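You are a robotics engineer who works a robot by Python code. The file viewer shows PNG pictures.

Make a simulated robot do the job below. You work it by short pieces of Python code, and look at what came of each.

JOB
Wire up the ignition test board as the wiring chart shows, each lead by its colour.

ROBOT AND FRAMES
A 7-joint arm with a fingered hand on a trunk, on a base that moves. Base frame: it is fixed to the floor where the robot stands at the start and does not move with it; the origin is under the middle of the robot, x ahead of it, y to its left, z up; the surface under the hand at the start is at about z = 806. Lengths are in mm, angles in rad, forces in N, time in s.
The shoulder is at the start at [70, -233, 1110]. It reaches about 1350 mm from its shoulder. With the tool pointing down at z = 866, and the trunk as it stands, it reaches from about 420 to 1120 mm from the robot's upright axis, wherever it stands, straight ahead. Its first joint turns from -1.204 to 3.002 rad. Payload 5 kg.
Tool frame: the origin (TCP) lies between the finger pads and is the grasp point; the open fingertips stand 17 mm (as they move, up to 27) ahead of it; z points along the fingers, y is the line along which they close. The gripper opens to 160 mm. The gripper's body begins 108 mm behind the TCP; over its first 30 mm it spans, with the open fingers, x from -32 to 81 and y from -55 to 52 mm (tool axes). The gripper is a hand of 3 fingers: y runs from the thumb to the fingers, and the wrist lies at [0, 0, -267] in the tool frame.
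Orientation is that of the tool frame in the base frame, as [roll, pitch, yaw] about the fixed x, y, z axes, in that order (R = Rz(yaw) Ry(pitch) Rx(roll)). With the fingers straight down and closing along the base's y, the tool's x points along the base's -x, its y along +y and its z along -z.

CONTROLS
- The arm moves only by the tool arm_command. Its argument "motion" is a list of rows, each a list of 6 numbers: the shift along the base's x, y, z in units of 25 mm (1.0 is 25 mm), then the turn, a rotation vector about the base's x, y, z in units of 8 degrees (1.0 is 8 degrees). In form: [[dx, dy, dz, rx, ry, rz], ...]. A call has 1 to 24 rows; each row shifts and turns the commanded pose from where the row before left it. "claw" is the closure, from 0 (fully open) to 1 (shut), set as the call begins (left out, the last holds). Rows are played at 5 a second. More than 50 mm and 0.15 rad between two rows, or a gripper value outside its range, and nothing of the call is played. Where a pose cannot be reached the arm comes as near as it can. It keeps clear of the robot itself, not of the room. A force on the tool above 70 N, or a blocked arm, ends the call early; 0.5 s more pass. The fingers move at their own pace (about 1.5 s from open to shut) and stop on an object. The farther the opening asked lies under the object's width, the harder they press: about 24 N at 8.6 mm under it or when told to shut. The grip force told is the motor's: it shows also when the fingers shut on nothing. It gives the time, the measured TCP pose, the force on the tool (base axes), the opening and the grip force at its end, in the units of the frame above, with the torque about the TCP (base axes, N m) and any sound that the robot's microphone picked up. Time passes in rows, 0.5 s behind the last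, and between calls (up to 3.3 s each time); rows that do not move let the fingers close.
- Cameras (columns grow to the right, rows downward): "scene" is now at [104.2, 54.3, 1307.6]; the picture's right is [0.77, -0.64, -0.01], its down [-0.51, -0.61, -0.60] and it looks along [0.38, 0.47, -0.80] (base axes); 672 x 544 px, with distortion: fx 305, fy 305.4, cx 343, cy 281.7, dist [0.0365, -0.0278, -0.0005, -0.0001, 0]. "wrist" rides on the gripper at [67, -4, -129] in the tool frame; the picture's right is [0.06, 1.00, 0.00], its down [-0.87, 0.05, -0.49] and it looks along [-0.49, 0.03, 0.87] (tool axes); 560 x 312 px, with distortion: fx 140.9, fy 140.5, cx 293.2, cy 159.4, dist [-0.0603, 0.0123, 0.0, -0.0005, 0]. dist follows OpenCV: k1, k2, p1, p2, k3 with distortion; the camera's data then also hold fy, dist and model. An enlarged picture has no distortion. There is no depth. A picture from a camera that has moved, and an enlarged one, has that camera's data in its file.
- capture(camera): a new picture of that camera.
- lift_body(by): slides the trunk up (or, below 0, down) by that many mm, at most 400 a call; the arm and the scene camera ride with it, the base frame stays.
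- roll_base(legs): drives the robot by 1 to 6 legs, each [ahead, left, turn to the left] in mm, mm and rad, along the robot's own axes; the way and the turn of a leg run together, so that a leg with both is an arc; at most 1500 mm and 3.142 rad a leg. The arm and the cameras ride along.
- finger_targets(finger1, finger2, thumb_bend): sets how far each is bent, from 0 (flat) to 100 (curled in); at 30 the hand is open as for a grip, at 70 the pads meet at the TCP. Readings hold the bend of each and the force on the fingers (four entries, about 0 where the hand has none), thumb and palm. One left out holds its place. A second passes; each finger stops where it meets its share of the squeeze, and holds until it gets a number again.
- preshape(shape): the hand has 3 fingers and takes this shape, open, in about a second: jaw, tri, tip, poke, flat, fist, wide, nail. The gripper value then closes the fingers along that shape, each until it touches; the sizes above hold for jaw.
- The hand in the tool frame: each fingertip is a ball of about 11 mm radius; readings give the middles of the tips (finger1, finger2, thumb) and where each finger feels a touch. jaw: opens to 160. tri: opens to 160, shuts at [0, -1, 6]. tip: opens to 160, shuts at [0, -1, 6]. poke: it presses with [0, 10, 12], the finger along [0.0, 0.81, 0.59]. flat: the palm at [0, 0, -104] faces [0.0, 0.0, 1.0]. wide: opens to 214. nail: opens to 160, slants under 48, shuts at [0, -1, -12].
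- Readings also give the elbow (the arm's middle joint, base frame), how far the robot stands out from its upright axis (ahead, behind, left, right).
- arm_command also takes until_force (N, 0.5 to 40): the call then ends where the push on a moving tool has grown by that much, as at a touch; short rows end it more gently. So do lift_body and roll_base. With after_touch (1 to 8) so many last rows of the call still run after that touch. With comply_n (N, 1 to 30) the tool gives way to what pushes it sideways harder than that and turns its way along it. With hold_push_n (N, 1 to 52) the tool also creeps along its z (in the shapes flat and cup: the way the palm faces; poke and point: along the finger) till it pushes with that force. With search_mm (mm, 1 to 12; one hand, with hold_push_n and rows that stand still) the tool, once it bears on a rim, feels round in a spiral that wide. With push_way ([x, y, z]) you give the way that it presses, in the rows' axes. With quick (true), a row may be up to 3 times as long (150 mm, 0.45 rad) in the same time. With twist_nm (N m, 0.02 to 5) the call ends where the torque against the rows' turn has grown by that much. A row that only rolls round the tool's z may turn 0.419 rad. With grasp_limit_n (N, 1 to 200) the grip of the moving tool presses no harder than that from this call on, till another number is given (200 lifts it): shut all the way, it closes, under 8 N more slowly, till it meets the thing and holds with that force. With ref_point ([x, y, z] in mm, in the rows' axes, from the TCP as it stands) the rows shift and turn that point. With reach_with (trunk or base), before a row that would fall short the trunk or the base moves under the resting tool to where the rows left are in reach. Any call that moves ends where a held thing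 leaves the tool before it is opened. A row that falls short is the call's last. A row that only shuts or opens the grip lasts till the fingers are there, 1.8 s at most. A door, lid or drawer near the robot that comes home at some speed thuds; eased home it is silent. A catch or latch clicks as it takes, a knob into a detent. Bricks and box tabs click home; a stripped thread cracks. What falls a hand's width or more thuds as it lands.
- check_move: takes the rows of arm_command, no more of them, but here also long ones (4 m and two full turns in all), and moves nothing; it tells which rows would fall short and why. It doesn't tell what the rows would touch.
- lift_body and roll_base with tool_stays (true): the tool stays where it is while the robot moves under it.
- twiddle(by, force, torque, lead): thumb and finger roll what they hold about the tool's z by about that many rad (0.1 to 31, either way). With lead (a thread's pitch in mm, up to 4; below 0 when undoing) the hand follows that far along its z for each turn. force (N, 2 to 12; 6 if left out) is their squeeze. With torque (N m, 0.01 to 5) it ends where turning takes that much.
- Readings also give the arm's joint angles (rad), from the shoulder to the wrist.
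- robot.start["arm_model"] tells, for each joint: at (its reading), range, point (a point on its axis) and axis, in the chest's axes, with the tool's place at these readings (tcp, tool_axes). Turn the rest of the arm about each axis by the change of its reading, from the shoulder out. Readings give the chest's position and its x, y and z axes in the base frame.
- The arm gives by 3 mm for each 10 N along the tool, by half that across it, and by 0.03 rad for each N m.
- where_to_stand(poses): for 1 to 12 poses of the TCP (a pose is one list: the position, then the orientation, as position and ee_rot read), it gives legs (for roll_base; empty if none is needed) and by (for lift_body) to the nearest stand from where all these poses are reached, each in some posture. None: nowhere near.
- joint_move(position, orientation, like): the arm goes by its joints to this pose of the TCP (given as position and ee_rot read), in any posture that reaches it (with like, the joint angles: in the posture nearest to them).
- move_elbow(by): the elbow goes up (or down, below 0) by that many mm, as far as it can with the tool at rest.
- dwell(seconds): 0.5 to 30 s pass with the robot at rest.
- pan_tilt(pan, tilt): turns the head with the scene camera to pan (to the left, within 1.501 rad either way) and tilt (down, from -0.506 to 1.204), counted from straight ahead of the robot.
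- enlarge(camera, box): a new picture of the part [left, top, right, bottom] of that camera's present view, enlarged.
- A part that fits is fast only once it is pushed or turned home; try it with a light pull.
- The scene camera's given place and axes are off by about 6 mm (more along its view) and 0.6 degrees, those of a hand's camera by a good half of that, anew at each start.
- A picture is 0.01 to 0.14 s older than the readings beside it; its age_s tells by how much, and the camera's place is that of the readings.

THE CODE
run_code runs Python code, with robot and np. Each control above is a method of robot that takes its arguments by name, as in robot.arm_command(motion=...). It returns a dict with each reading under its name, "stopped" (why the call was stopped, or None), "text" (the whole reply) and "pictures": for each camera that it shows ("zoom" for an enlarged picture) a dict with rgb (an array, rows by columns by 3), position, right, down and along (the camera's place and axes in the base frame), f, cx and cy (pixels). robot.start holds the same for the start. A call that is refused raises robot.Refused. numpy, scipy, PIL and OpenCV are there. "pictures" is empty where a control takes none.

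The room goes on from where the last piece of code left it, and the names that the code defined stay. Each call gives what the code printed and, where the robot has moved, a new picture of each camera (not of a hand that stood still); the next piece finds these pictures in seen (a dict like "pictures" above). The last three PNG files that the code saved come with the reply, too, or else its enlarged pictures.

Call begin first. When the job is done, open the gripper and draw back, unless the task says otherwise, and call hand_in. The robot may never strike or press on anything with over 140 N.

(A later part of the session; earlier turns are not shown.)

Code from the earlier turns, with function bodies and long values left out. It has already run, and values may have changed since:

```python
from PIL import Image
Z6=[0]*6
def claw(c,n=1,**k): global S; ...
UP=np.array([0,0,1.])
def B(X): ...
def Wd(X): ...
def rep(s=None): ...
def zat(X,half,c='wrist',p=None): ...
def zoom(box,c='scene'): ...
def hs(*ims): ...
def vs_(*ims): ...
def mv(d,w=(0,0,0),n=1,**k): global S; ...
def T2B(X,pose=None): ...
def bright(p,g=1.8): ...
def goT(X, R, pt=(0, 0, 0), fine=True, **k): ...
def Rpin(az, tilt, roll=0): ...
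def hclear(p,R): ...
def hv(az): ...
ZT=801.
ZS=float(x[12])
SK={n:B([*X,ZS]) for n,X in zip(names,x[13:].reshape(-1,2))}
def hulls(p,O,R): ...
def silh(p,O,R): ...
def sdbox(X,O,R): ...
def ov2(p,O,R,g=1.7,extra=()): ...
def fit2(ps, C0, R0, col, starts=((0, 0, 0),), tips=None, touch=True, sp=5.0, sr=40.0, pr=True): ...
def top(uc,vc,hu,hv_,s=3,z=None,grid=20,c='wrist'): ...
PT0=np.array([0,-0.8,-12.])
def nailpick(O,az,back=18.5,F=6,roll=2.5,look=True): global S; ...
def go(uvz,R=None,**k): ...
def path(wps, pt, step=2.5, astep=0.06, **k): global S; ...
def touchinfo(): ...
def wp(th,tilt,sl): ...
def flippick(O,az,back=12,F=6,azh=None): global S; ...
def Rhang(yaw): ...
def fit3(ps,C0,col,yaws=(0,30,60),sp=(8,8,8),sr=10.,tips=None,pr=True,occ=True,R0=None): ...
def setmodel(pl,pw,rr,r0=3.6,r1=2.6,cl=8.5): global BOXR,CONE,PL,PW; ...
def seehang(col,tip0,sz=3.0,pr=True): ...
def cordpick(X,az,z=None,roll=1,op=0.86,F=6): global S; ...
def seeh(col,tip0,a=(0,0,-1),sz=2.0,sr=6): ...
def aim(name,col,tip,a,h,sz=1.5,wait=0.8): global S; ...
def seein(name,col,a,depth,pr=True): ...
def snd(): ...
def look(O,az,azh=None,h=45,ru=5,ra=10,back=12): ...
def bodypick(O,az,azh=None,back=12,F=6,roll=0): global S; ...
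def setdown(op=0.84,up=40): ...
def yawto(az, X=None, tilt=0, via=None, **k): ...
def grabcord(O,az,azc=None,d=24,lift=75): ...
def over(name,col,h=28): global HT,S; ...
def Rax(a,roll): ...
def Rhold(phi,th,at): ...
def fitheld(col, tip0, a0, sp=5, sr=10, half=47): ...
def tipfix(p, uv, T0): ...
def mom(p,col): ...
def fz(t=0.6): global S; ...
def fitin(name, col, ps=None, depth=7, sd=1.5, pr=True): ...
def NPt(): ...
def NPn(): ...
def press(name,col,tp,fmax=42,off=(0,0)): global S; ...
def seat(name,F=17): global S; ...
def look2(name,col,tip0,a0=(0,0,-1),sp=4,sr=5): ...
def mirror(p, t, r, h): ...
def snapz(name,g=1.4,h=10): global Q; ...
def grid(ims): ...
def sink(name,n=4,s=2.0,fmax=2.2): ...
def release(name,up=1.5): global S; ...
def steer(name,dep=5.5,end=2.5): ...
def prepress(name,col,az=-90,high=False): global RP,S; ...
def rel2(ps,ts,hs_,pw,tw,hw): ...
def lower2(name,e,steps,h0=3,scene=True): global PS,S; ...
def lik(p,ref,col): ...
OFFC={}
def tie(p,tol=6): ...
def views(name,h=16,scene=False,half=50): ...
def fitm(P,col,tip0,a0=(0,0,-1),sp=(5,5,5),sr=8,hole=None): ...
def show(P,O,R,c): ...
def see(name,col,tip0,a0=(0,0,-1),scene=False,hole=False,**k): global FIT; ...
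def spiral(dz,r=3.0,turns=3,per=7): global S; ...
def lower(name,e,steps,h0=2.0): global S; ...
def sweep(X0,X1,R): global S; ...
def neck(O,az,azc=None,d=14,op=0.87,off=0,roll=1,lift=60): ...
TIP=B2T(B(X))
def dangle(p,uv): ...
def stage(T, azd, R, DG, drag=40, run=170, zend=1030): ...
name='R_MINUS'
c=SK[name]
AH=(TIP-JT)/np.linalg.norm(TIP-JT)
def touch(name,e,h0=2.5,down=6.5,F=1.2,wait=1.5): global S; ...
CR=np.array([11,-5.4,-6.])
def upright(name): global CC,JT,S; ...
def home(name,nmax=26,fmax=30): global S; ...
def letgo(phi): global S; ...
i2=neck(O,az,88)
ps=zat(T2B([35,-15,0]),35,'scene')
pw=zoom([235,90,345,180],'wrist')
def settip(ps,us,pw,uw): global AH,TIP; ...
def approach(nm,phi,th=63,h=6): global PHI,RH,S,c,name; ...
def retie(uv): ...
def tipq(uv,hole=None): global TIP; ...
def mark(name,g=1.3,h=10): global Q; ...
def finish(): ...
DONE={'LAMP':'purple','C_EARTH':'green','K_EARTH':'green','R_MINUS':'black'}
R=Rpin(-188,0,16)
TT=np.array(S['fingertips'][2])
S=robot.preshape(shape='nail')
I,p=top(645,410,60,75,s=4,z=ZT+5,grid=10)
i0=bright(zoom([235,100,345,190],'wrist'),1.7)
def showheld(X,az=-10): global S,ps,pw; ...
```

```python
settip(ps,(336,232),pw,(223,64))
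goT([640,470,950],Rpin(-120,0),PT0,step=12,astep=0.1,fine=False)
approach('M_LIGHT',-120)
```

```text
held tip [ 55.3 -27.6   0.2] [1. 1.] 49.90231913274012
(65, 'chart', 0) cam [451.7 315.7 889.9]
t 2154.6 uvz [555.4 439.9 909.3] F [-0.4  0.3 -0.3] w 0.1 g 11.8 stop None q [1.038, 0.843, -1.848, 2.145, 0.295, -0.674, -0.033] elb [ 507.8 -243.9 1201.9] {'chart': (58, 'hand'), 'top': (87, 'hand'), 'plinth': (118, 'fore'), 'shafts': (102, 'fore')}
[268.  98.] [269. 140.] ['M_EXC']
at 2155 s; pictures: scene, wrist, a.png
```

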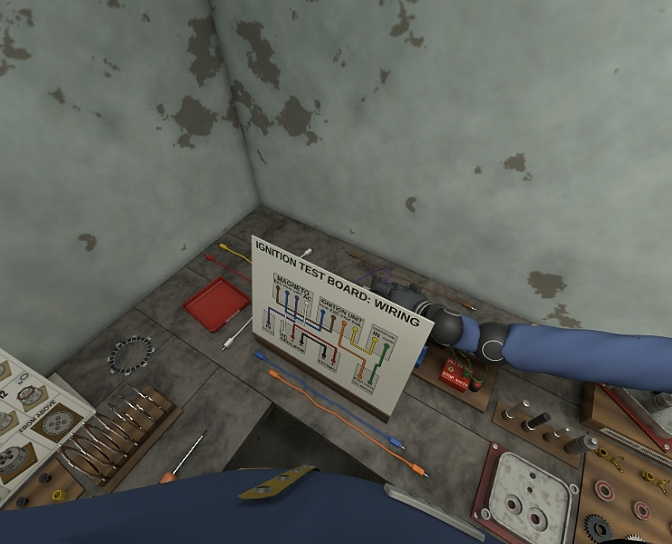

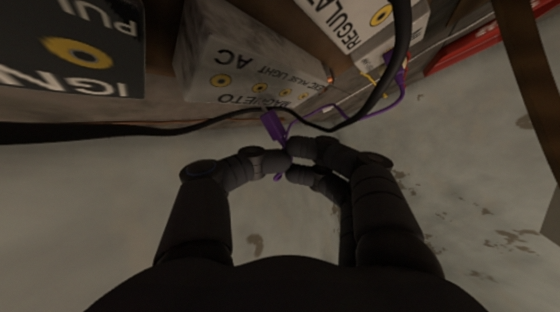

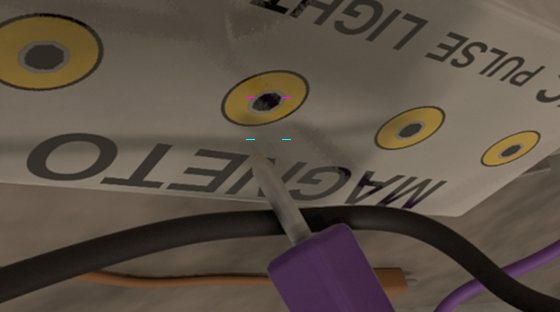

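```python
HP=np.array([[67,-4,-129,21],[40,-4,-129,12],[0,-38,-20,14],[0,-57,-51,16],[0,-24,-15,12],[0,-10,-13,11],[15,5,-11,11],[15,20,-14,12],[15,36,-20,14],[15,56,-51,15],[0,-20,-135,36],[0,20,-135,36],[0,-50,-85,17]],float)
def pclear(nm,phi,th=63,A=None,zt=29):
    R=Rhold(phi,th,AH if A is None else A); X=B(Wd(SK[nm]+[0,0,zt])+(HP[:,:3]-CR)@R.T); out=[]
    for k,(P,h,r) in {**{k:(SK[k],32,7) for k in DONE if k!=nm},'coil':(np.array([540,100,848.]),45,10),'button':(np.array([450,105,848.]),10,12),'bulb':(np.array([450,555,848.]),10,16)}.items():
        dz=np.maximum(X[:,2]-(P[2]+h-r),0); d=np.sqrt(((X[:,:2]-P[:2])**2).sum(1)+dz**2)-r-HP[:,3]; out.append((round(float(d.min())),k,int(d.argmin())))
    return sorted(out)[:2],hclear(Wd(SK[nm]+[0,0,zt])-R@CR,R)
for phi in (-80,-90,-100,-110,-120): print(phi,pclear(name,phi))
PHI=-98; RH=Rhold(PHI,63,AH); goT(c+[0,0,20],Rhold(-120,63,AH),TIP,step=6,fine=False); goT(c+[0,0,20],RH,TIP,step=6,astep=0.05,fine=False); goT(c+[0,0,5],RH,TIP,step=5); S=robot.dwell(seconds=2); mark(name).save('a.png'); rep()
```

```text
-80 ([(40, 'R_MINUS', 9), (64, 'B_MINUS', 0)], (68, 'top', 5))
-90 ([(36, 'R_MINUS', 9), (41, 'B_MINUS', 0)], (68, 'top', 5))
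-100 ([(19, 'B_MINUS', 0), (35, 'R_MINUS', 9)], (68, 'top', 5))
-110 ([(-1, 'B_MINUS', 0), (38, 'R_MINUS', 9)], (68, 'top', 5))
-120 ([(-5, 'B_MINUS', 0), (41, 'R_MINUS', 0)], (65, 'chart', 0))
[268.  97.] [280. 129.] []
t 2161.6 uvz [543.9 445.1 908.1] F [-0.8 -0.1 -0.8] w 0.1 g 5.1 stop None q [1.159, 0.887, -1.883, 2.056, 0.056, -0.239, -0.009] elb [ 519.5 -258.4 1248.6] {'top': (86, 'hand')}
at 2162 s; pictures: scene, wrist, a.png
```

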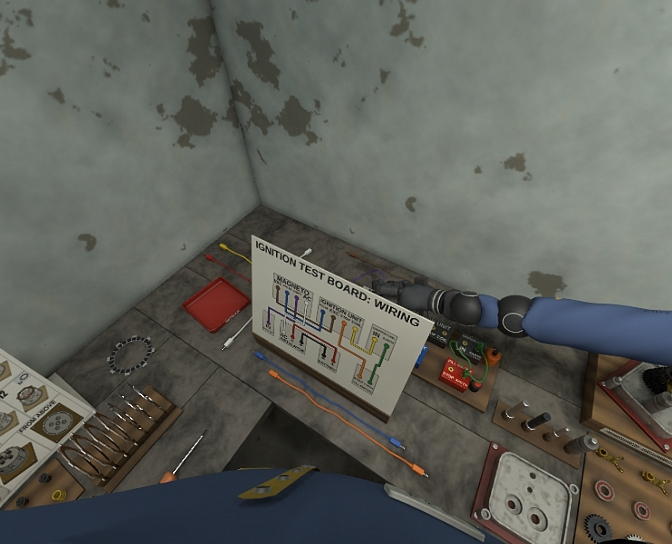

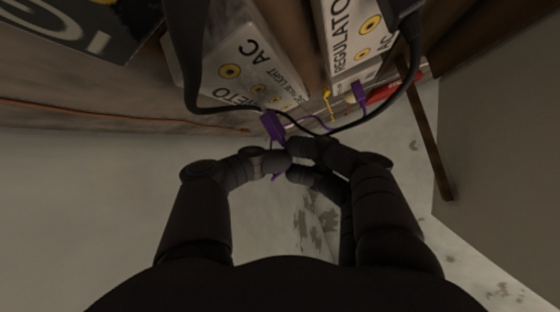

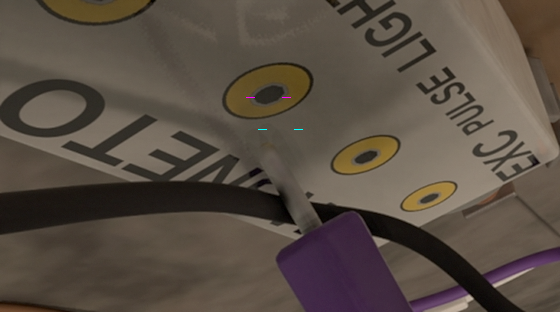

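```python
e=tipq((267,144),(268,95))
mv([-14,-16,3-e[2]+3],n=8); S=robot.dwell(seconds=1); i0=bright(zoom([190,60,390,172],'wrist'),1.5)
goT(c+OFFC['wrist']+[0,0,4],RH,TIP,step=3); S=robot.dwell(seconds=1.5); grid([i0,mark(name)])
```

```text
off [-0.9 -0.4  0. ]
TIP [ 53.2 -29.6  -0.5] e [3.1 0.5 6.1]
[257.  91.] [268. 116.] ['M_PULSE']
at 2168 s; pictures: scene, wrist, a.png
```

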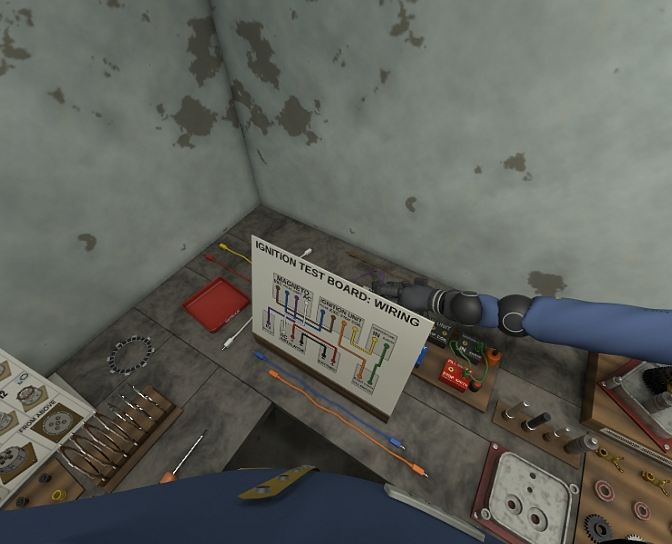

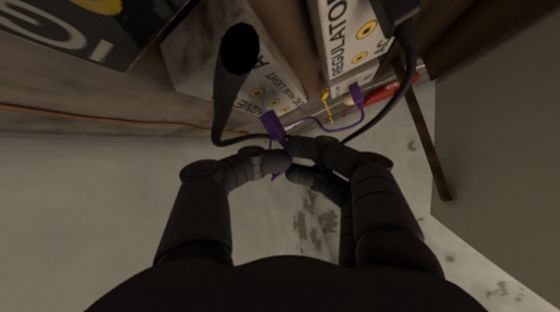

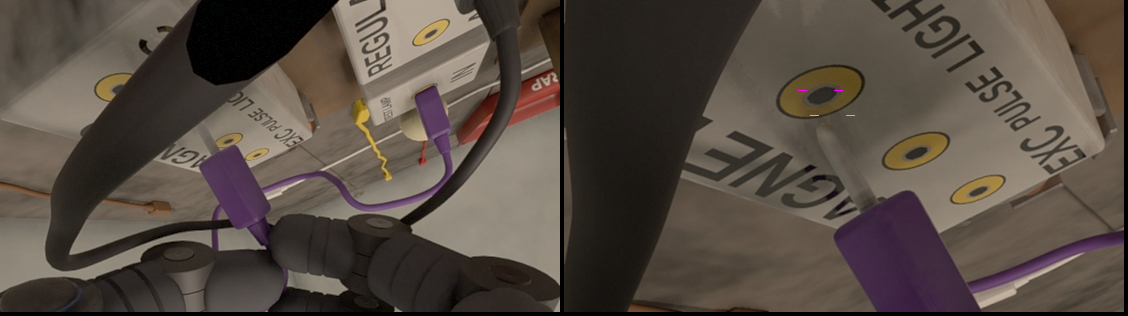

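```python
e=tipq((258,124),(257,95)); touch(name,e)
```

```text
off [-0.7 -1.7  0. ]
TIP [ 51.9 -31.1  -1. ] e [1.6 0.1 3.9]
[266.  98.] [269. 111.] ['M_PULSE']
tip z [-1.7 -2.3 -3.4] True [-0.5  0.1  1.8]
[268.  93.] [256.  66.] []
at 2175 s; pictures: scene, wrist, a.png
```

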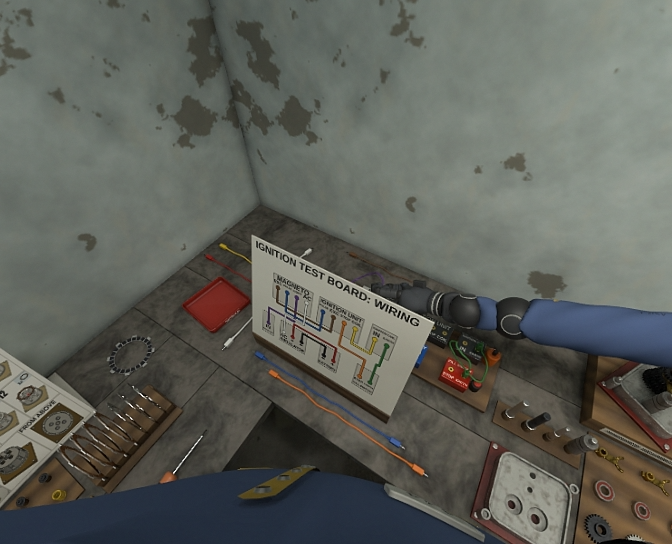

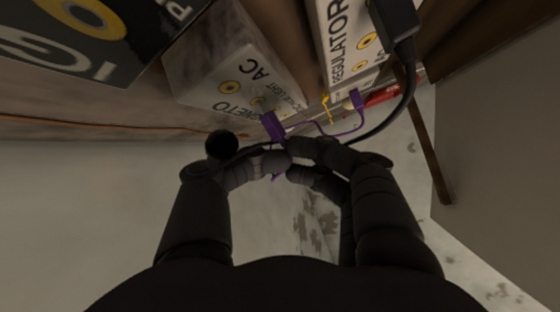

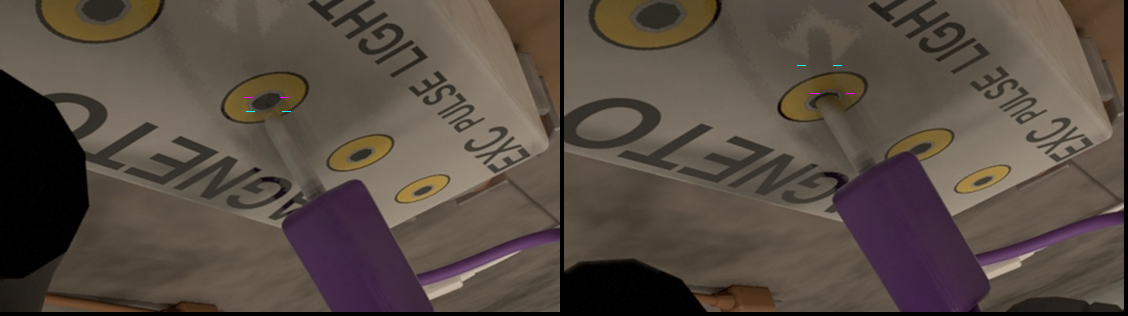

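```python
def letgo(phi):
    global S
    for i in range(5):
        if B(S['force'])[2]<2.5: break
        mv([0,0,min(4,0.45*B(S['force'])[2])],n=2)
    S=robot.arm_command(motion=[Z6]*4,claw=0.88,grasp_limit_n=6)
    mv([0,0,12],n=4,until_force=4); X=T2B(PT0)
    for dz,th,cl in ((6,30,0.62),(14,0,None)):
        goT(X+[0,0,dz],Rhold(phi,th,AH),PT0,step=8,astep=0.07,fine=False,until_force=4.5)
        if S['stopped']: raise Exception('snag')
        if cl: claw(cl,3)
    mv(hv(phi-30)*12,n=4,until_force=3); mv([0,0,70],n=8,until_force=3,claw=0.45); print('up',B(S['force']),S['stopped'])
I=finish()
if I:
    goT([570,450,1030],Rpin(-100,0),PT0,step=14,fine=False,until_force=3); J,p=top(550,420,170,220,s=2.5,z=ZS-15,grid=20); vs_(I,J).save('a.png')
```

```text
JT [10.7 -5.2 -6. ] r0 [-2.6 16.  42. ] [-1.7 13.3 44. ]F2.0 [-1.2  8.  43.1]F3.6 [ 0.1  4.3 43.7]F2.1 [-0.6  0.4 41.4]F3.2
M_LIGHT SNAP 42/5 41/3 39/6 38/8 36/9 37/11 34/9 seat 8 [ 0.8  0.6 31.2] [ 0.4 -0.5  8.2]
up [-0.3  0.2 -1.8] None
t 2199.8 uvz [530.1 407.2 976.2] F [-0.3  0.2 -1.8] w 87.3 g 0.1 stop None q [1.721, 0.394, -1.946, 1.963, -1.232, 0.007, 0.929] elb [ 614.1   20.  1484.4] {'wall': (64, 'upper')}
at 2203 s; pictures: scene, wrist, a.png
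```

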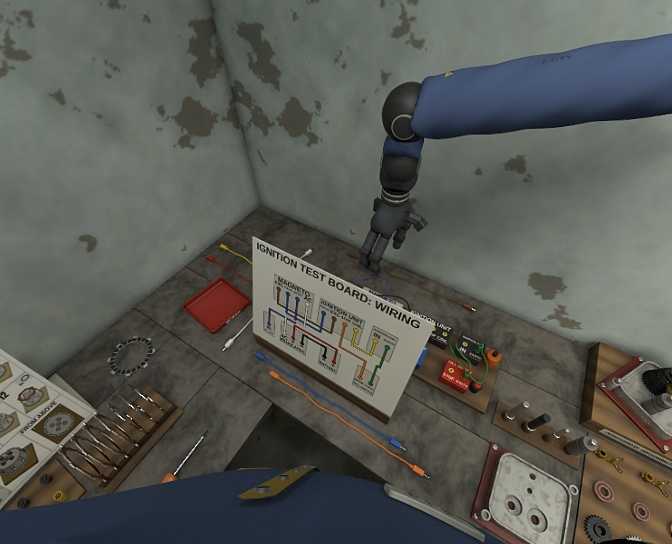

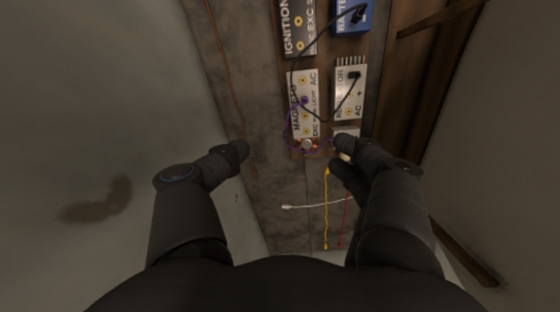

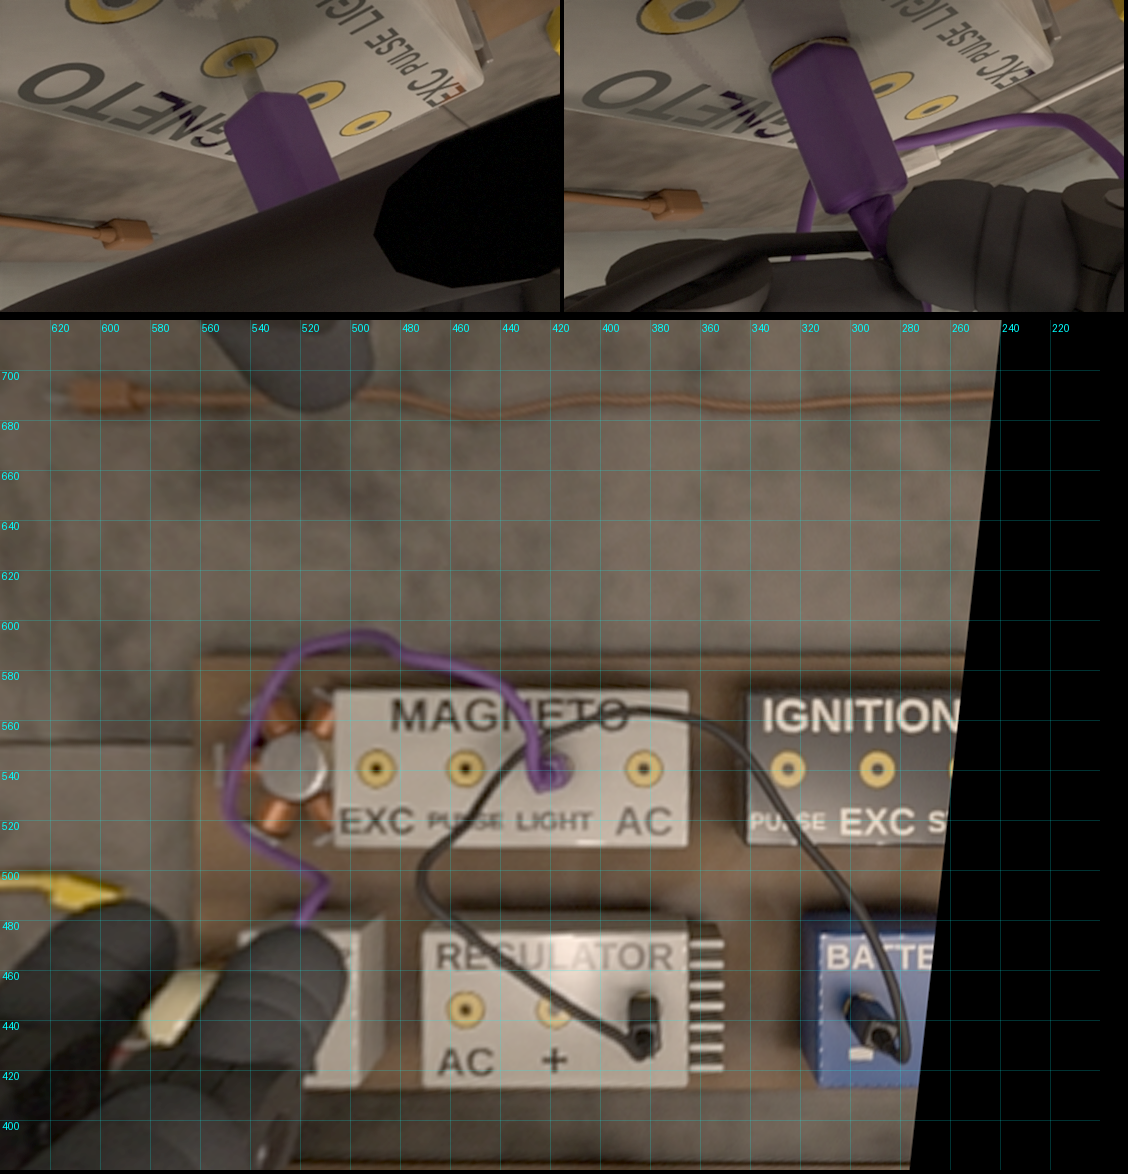

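```python
S=robot.preshape(shape='jaw'); claw(0.56,3); TT=np.array(S['fingertips'][2]); R=Rpin(-168,16,16)
print(hclear(Wd([719,606,813])-R@TT,R),[B(R@(np.array(t)-TT))+[719,606,813] for t in S['fingertips']])
goT([690,606,960],R,TT,step=16,astep=0.1); rep()
I,p=top(690,610,45,60,s=4,z=ZT+6,grid=10); 
goT([690,400,1010],R,TT,step=18,fine=False); goT([690,206,960],R,TT,step=18); rep()
J,p=top(690,200,45,60,s=4,z=ZT+6,grid=10); hs(I,J).save('a.png')
```

```text
(17, 'wall', 9) [array([686.7, 691.1, 833.7]), array([715.3, 694.7, 841.8]), array([719., 606., 813.])]
t 2211.2 uvz [679.1 648.4 976.3] F [-0.  -0.8  0.2] w 70.2 g 0.1 stop None q [1.532, 0.222, -1.749, 1.497, -1.063, -0.262, 1.405] elb [ 601.   117.2 1398.1] {'wall': (49, 'hand')}
t 2217.5 uvz [680.3 248.5 977.4] F [ 0.2  0.4 -0.6] w 70.2 g 0.1 stop None q [1.531, 0.946, -1.751, 2.046, -1.031, -0.297, 1.199] elb [ 538.9 -276.3 1395. ] {'wall': (49, 'hand')}
at 2217 s; pictures: scene, wrist, a.png
```

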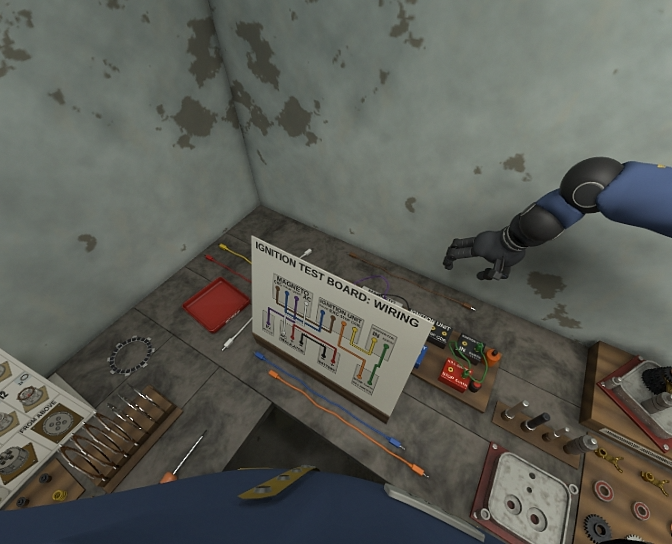

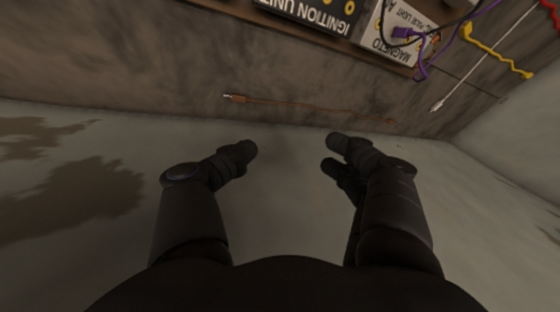

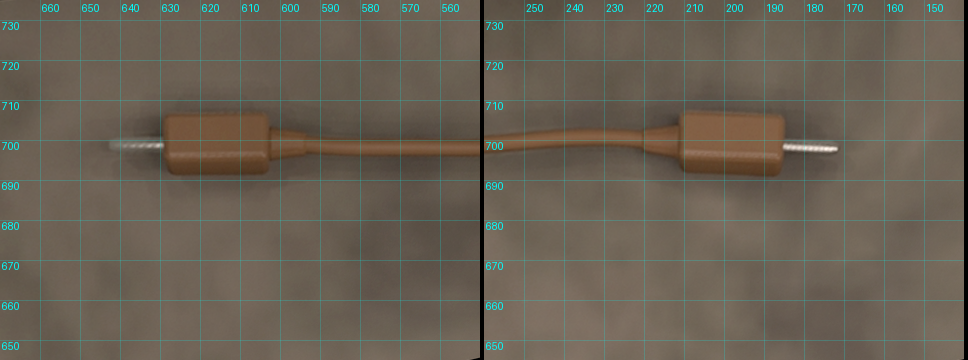

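```python
sweep((719,208),(660,208),R)
goT([670,400,1000],R,TT,step=18,fine=False); goT([700,606,930],R,TT,step=18,fine=False)
sweep((719,606),(655,606),R)
goT([630,600,980],Rpin(-150,0),PT0,step=14,fine=False); S=robot.preshape(shape='nail'); claw(0.86,3)
yawto(85,X=(635,590,940)); goT([640,585,865],Rpin(90,0),PT0,step=14); rep()
I,p=top(640,600,45,60,s=5,z=ZT+5,grid=10); I.save('a.png')
```

```text
down 814.5 True
[659.2 208.6 816.4] None
down 815.5 True
[654.7 605.6 817.3] None
t 2262.8 uvz [640.8 584.2 853.6] F [ 0.7  0.4 -0.7] w 22.5 g 0.0 stop None q [1.778, -0.068, -2.41, 1.381, -0.759, 0.346, -2.857] elb [ 550.6  257.8 1494. ] {'wall': (34, 'hand'), 'top': (81, 'hand')}
at 2263 s; pictures: scene, wrist, a.png
```

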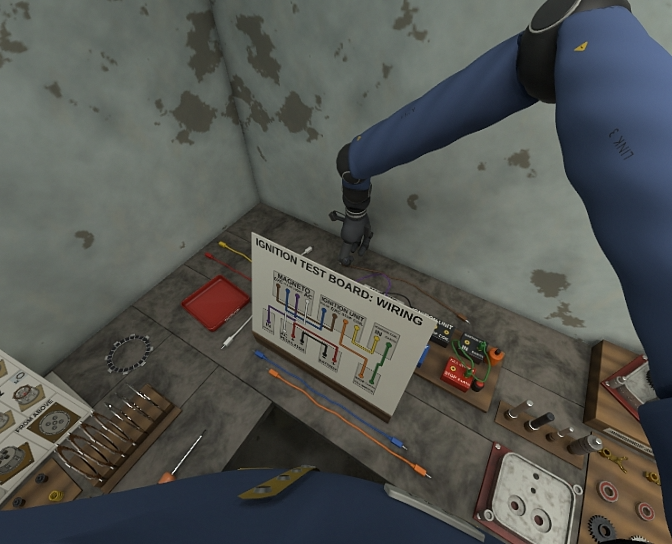

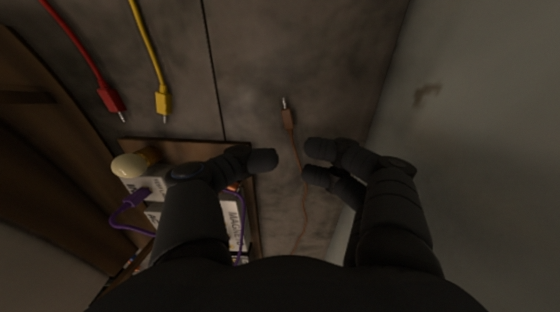

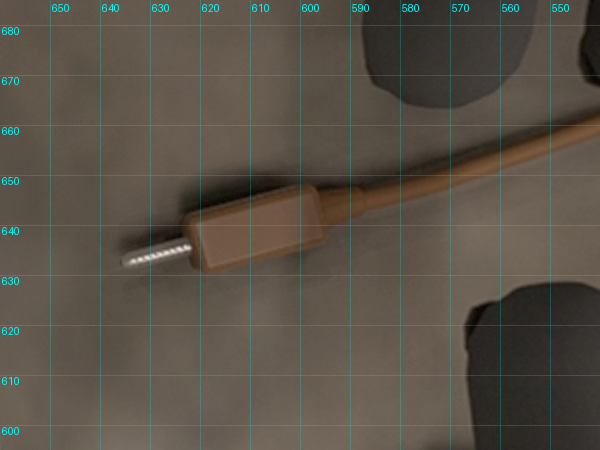

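```python
col='brown'; cordpick([649,573.5],94,ZT,op=0.85,F=12); mv([-10,-10,70],n=9); print(S['joint angles'])
goT([610,520,980],Rpin(40,0),PT0,step=14,astep=0.1,fine=False); showheld([600,470,1010])
```

```text
down -0.8
shut 0.2 [[14.7, 5.5, -11.5], [-15.0, 5.1, -12.3], [-0.6, -10.5, -12.7]] [[16.4, -2.8, -7.9], None, [-0.4, -10.8, -1.7]] [1.1, 0.1, 0.1, 0.1, 2.1, 0.1]
[1.82, -0.038, -2.421, 1.461, -0.735, 0.305, -2.901]
t 2280.0 uvz [597.6 471.1 997. ] F [-0.9  0.3 -0.1] w 0.2 g 11.7 stop None q [1.815, 0.284, -2.012, 1.749, -1.169, 0.162, -1.175] elb [ 597.2   74.1 1520. ] {'wall': (61, 'hand')}
at 2280 s; pictures: scene, wrist, a.png
```

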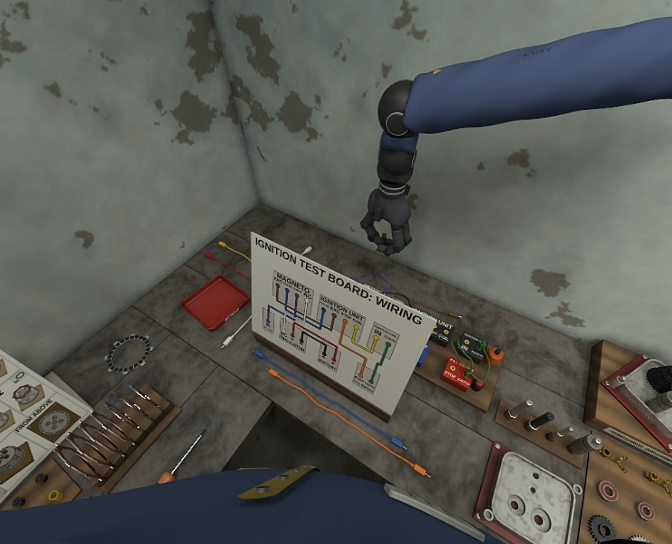

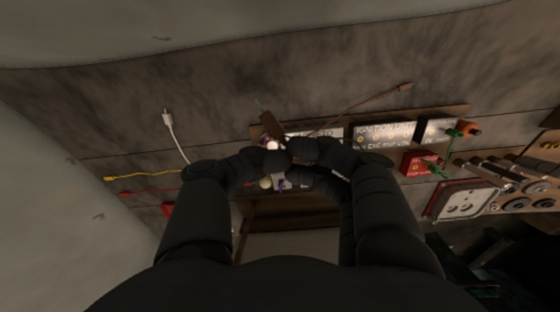

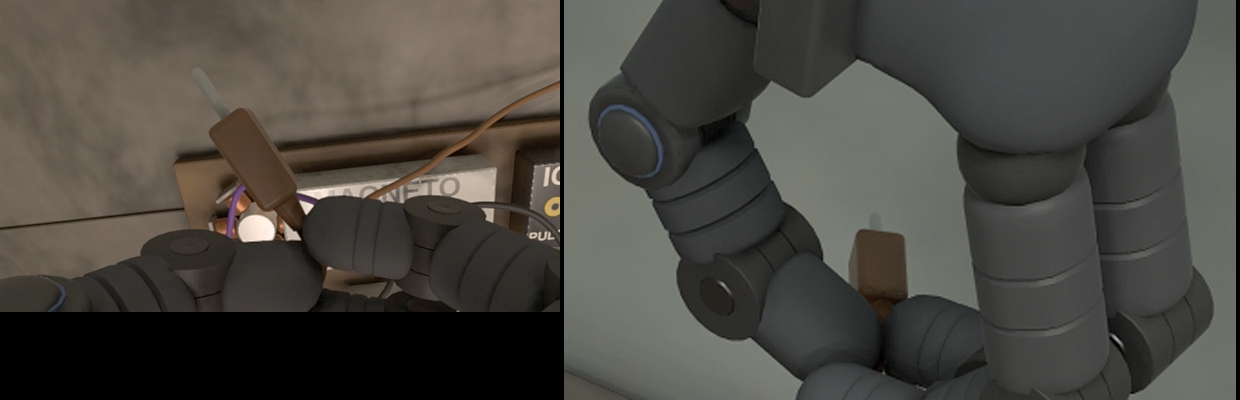

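```python
settip(ps,(310,213),pw,(196,70))
goT([620,420,1020],Rpin(-10,0),PT0,step=12,fine=False); goT([635,420,1020],Rpin(-130,0),PT0,step=12,astep=0.1,fine=False); goT([640,480,960],Rpin(-135,0),PT0,step=12,fine=False)
def choose(nm,phis=range(-140,-55,10),th=62):
    for phi in phis: print(phi,*pclear(nm,phi,th))
choose('M_EXC'); rep()
```

```text
held tip [ 54.1 -34.2  -2.9] [1.3 1.3] 51.936856356176676
-140 [(-13, 'M_LIGHT', 3), (26, 'R_MINUS', 10)] (5, 'chart', 0)
-130 [(-13, 'M_LIGHT', 3), (7, 'R_MINUS', 0)] (31, 'chart', 0)
-120 [(-6, 'R_MINUS', 0), (-3, 'M_LIGHT', 3)] (62, 'chart', 0)
-110 [(1, 'R_MINUS', 0), (8, 'M_LIGHT', 3)] (64, 'top', 9)
-100 [(19, 'M_LIGHT', 12), (20, 'R_MINUS', 0)] (64, 'top', 9)
-90 [(28, 'M_LIGHT', 12), (41, 'R_MINUS', 0)] (64, 'top', 9)
-80 [(38, 'M_LIGHT', 12), (53, 'LAMP', 8)] (64, 'top', 9)
-70 [(43, 'M_LIGHT', 0), (58, 'LAMP', 8)] (64, 'top', 9)
-60 [(41, 'M_LIGHT', 7), (63, 'LAMP', 8)] (36, 'wall', 0)
t 2288.7 uvz [642.2 480.9 947.1] F [-0.3 -0.   0.5] w 0.2 g 12.4 stop None q [1.71, 0.279, -1.986, 1.614, -1.187, 0.106, 0.892] elb [ 605.4   82.3 1467.4] {'wall': (48, 'hand')}
at 2289 s; pictures: scene, wrist
```

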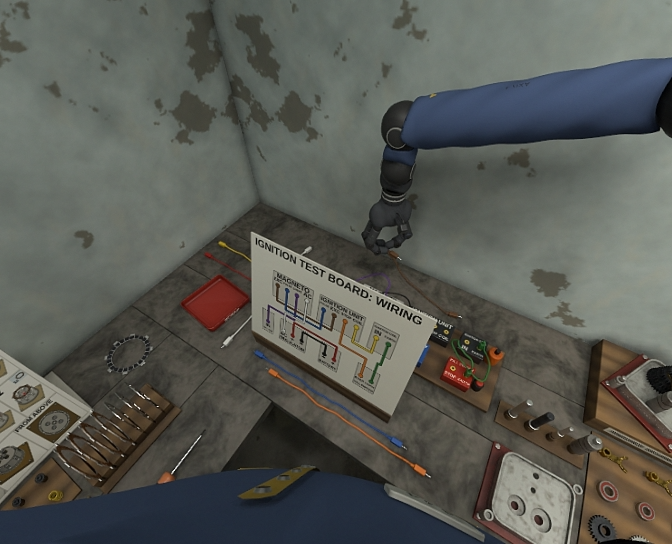

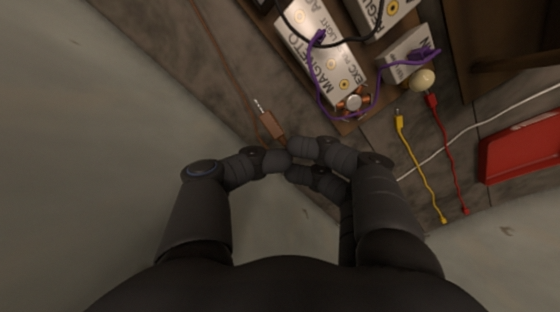

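```python
approach('M_EXC',-92,62)
```

```text
(65, 'top', 9) cam [503.9 355.6 895.4]
t 2298.1 uvz [543.3 515.  907.4] F [0. 0. 0.] w 0.2 g 5.0 stop None q [1.227, 0.757, -1.88, 1.967, -0.038, -0.171, 0.182] elb [ 554.8 -190.  1250.7] {'wall': (119, 'upper'), 'top': (81, 'hand')}
[264.  99.] [264. 123.] []
at 2298 s; pictures: scene, wrist, a.png
```

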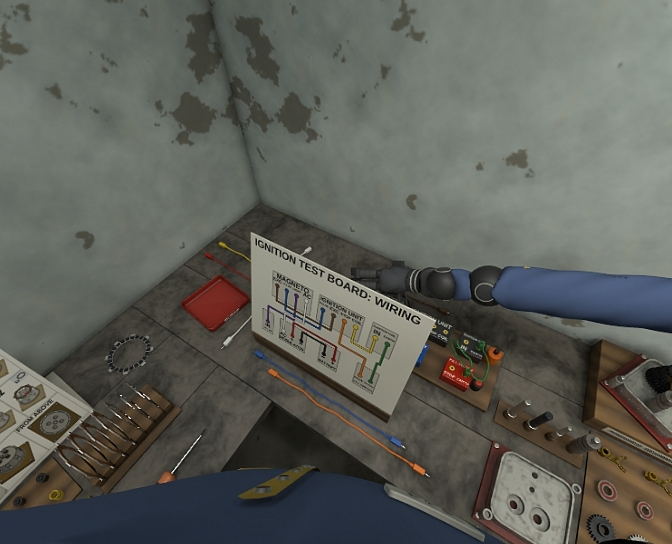

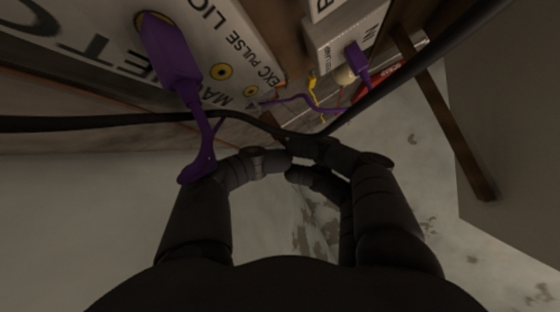

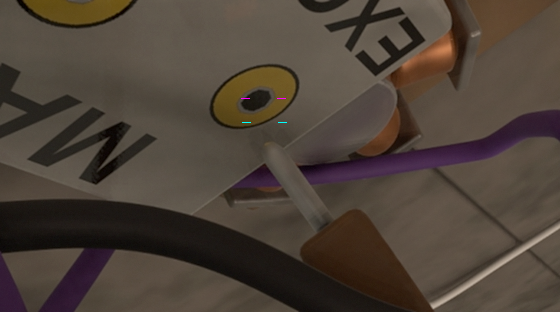

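```python
e=tipq((258,137),(255,99)); touch(name,e)
```

```text
off [-0.3 -1.4  0. ]
TIP [ 52.2 -35.1  -3.4] e [ 2.1 -0.5  5.3]
[254.  97.] [268. 113.] []
tip z [-0.8 -1.7 -2. ] True [0.3 0.3 0.7]
[249.  95.] [244.  80.] []
at 2305 s; pictures: scene, wrist, a.png
```

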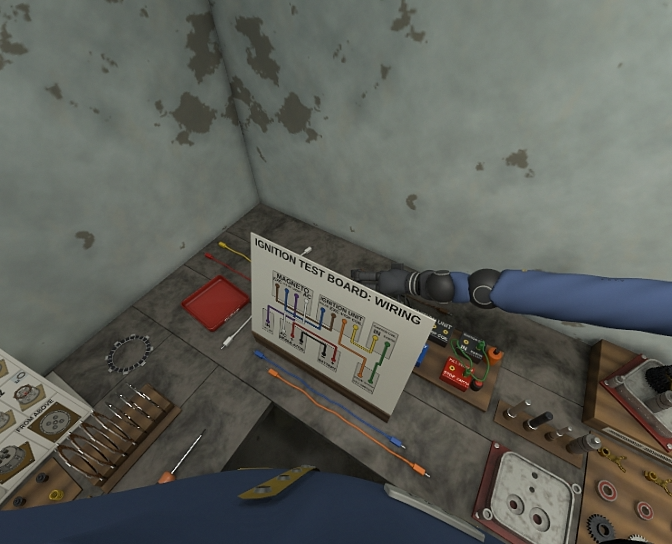

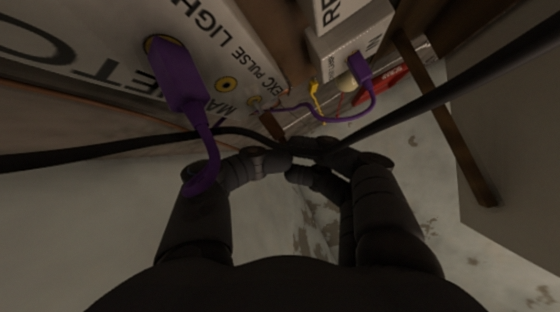

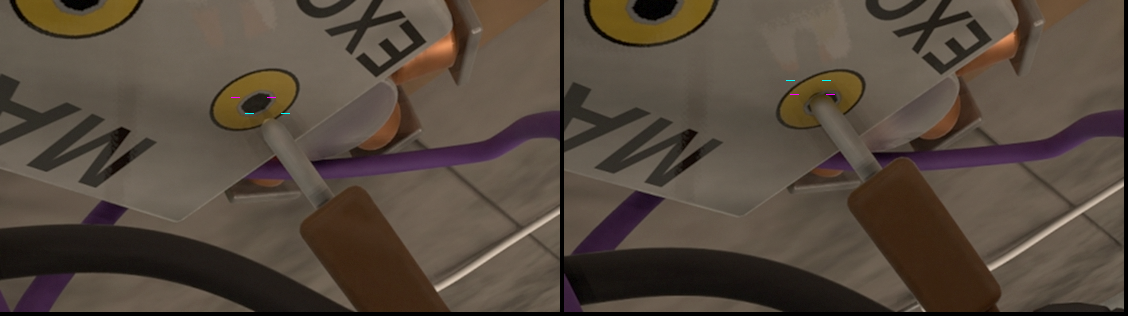

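```python
def away(): d=SK[name]-B(Q['position']); d[2]=0; return d/np.linalg.norm(d)
def retouch(far,right=0,up=3.0):
    global S
    a=away(); d=a*far+np.cross(UP,a)*right
    mv([0,0,up],n=3); mv(d,n=4); S=robot.dwell(seconds=1); i1=mark(name)
    mv([0,0,-up-3.5],n=13,until_force=1.3); print('tip',(T2B(TIP)-SK[name]),bool(S['stopped']),fz()); grid([i1,mark(name)])
retouch(2.0)
```

```text
[252.  97.] [257. 114.] []
tip [ 2.2  1.2 -4.4] True [0.1 0.1 1.7]
[249.  96.] [233.  85.] []
at 2312 s; pictures: scene, wrist, a.png
```

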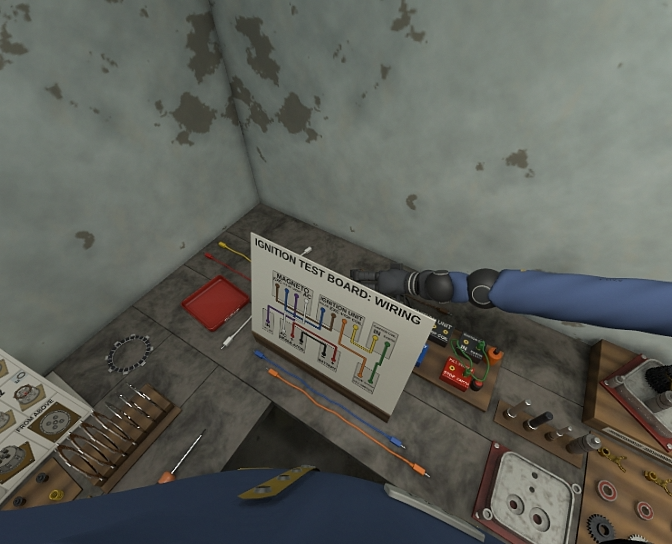

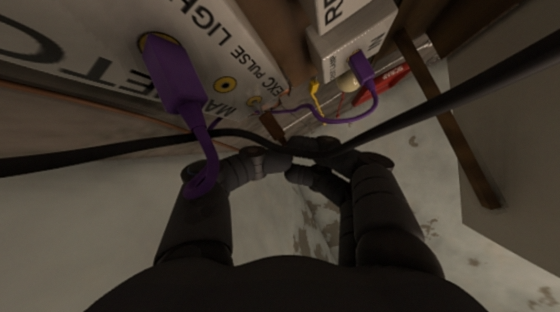

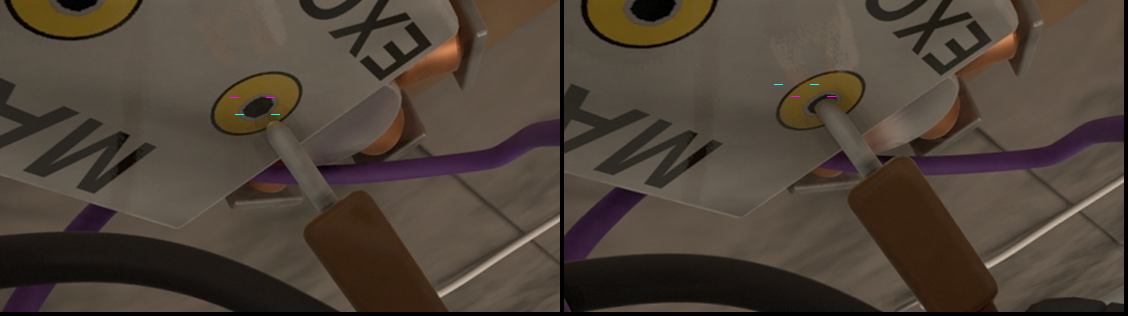

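```python
retie((257,102)); I=finish()
if I:
    goT([620,400,1010],Rpin(-100,0),PT0,step=14,fine=False,until_force=3); goT([630,330,960],Rpin(-100,0),PT0,step=14,fine=False)
    J,p=top(625,330,85,180,s=3,z=ZT+5,grid=20); vs_(I,J).save('a.png')
```

```text
off [-0.1  1.   0. ]
JT [12.6 -6.4 -6. ] r0 [ 1.1 20.9 40. ] [-1.  17.3 41.8]F2.6 [ 0.6 13.3 42.7]F2.4 [ 0.5  7.4 42.3]F4.2 [ 1.2  6.6 44.1]F1.2 [-1.2 -0.  42.2]F3.5
M_EXC SNAP 42/3 42/3 40/2 39/5 37/6 37/8 35/9 34/10 31/8 seat 10 [ 0.6 -0.1 31.1] [1.5 1.1 9.9]
up [-0.6  0.2  0. ] None
t 2343.7 uvz [536.7 475.4 979.6] F [-0.6  0.2  0. ] w 86.8 g 0.1 stop None q [1.759, 0.269, -1.972, 1.848, -1.19, 0.073, 0.96] elb [ 603.9   87.4 1498.8] {'wall': (71, 'upper')}
at 2351 s; pictures: scene, wrist, a.png
```

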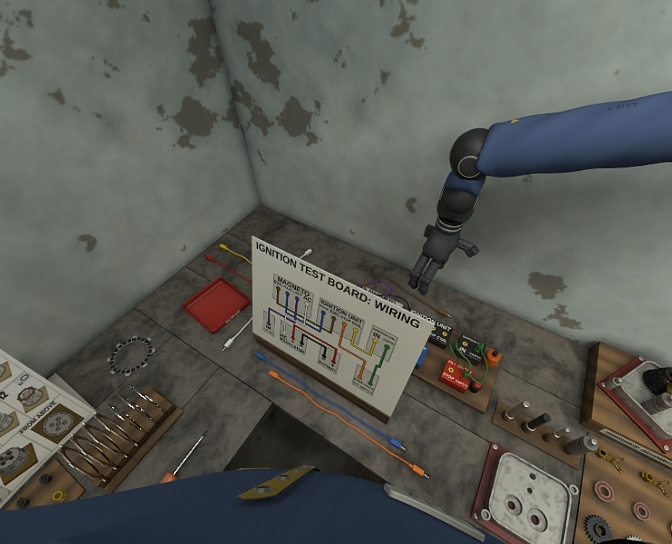

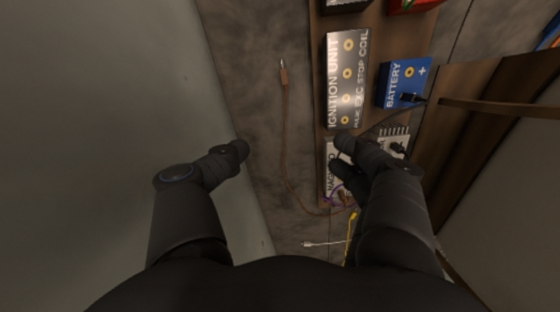

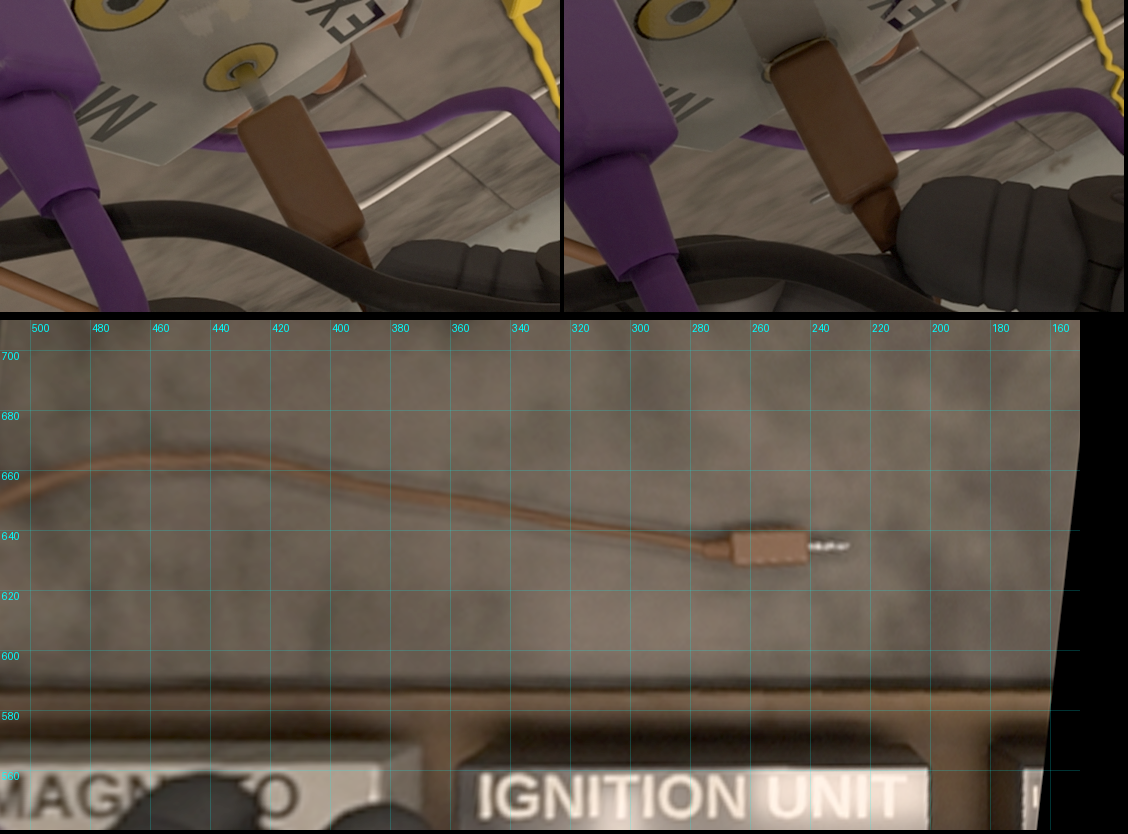

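```python
claw(0.86,3); O,az=look(np.array([634.5,241,ZT+6.]),-88,-90,back=40); i1=IMP
i2=neck(O,az,-92,op=0.88,off=1.5,roll=5); showheld([610,330,1010]); I=Image.open('a.png').copy(); vs_(hs(i1,i2),I).save('a.png')
```

```text
plug [633.9 242.7 807. ] -87.3 64
down 7.6
Traceback (most recent call last):
  File "code243", line 2, in <module>
    i2=neck(O,az,-92,op=0.88,off=1.5,roll=5); showheld([610,330,1010]); I=Image.open('a.png').copy(); vs_(hs(i1,i2),I).save('a.png')
  File "code211", line 5, in neck
    azc=az if azc is None else azc; J=O-hv(az)*33.5; cordpick(J-hv(azc)*d+hv(azc+90)*off,azc,O[2]-6,op=op,F=12,roll=roll)
                                                     ~~~~~~~~^^^^^^^^^^^^^^^^^^^^^^^^^^^^^^^^^^^^^^^^^^^^^^^^^^^^^^^^^^^^
  File "code86", line 8, in cordpick
    if e>2.5: raise Exception('stopped high')
              ^^^^^^^^^^^^^^^^^^^^^^^^^^^^^^^
Exception: stopped high
at 2360 s; pictures: scene, wrist, 2783_zoom.png
```

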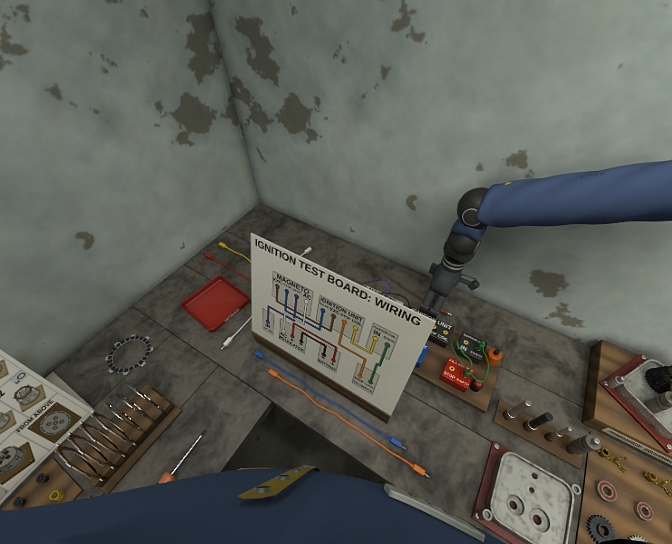

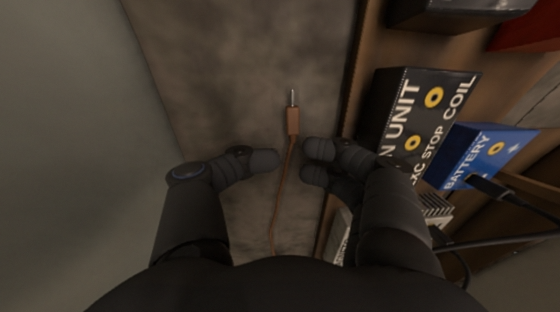

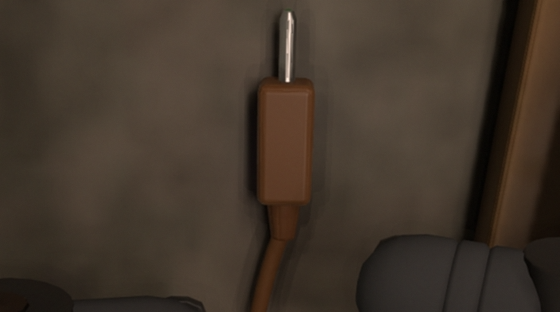

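```python
r=mv([0,0,70],n=4)
rep()
```

```text
t 2361.2 uvz [631.1 291.2 877.3] F [ 0.1 -0.4  0. ] w 20.1 g 0.0 stop None q [1.689, 0.569, -2.129, 1.803, -1.056, 0.07, 0.012] elb [ 607.7  -81.4 1445.7] {'wall': (37, 'hand'), 'top': (102, 'hand')}
at 2361 s; pictures: scene, wrist
```

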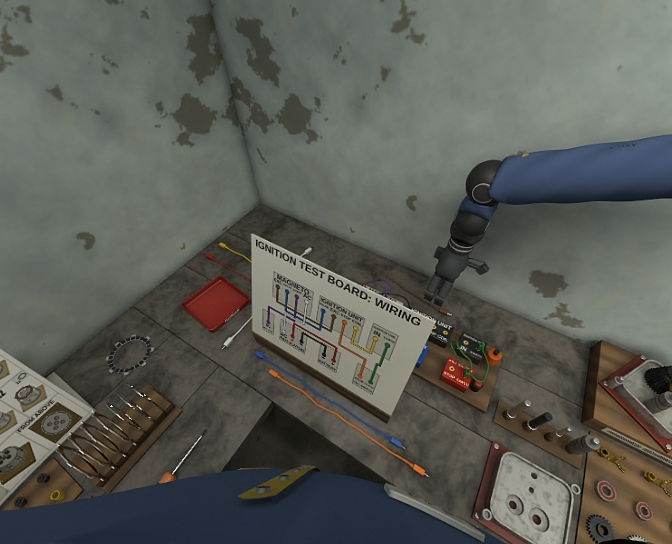

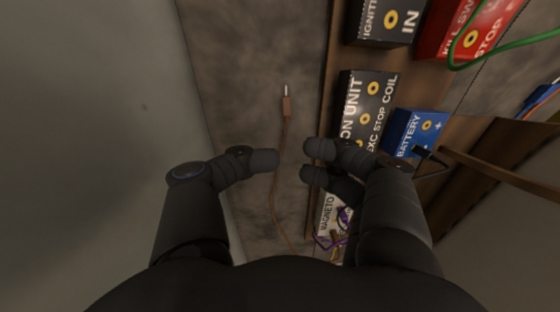

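```python
I,p=top(630,300,60,110,s=4); I.save('a.png')
O,az=look(np.array([633.9,242.7,807]),-87,-92,back=40) if False else (None,None)
print(B(S['position']))
```

```text
[631.1 291.2 877.3]
at 2361 s; pictures: a.png
```

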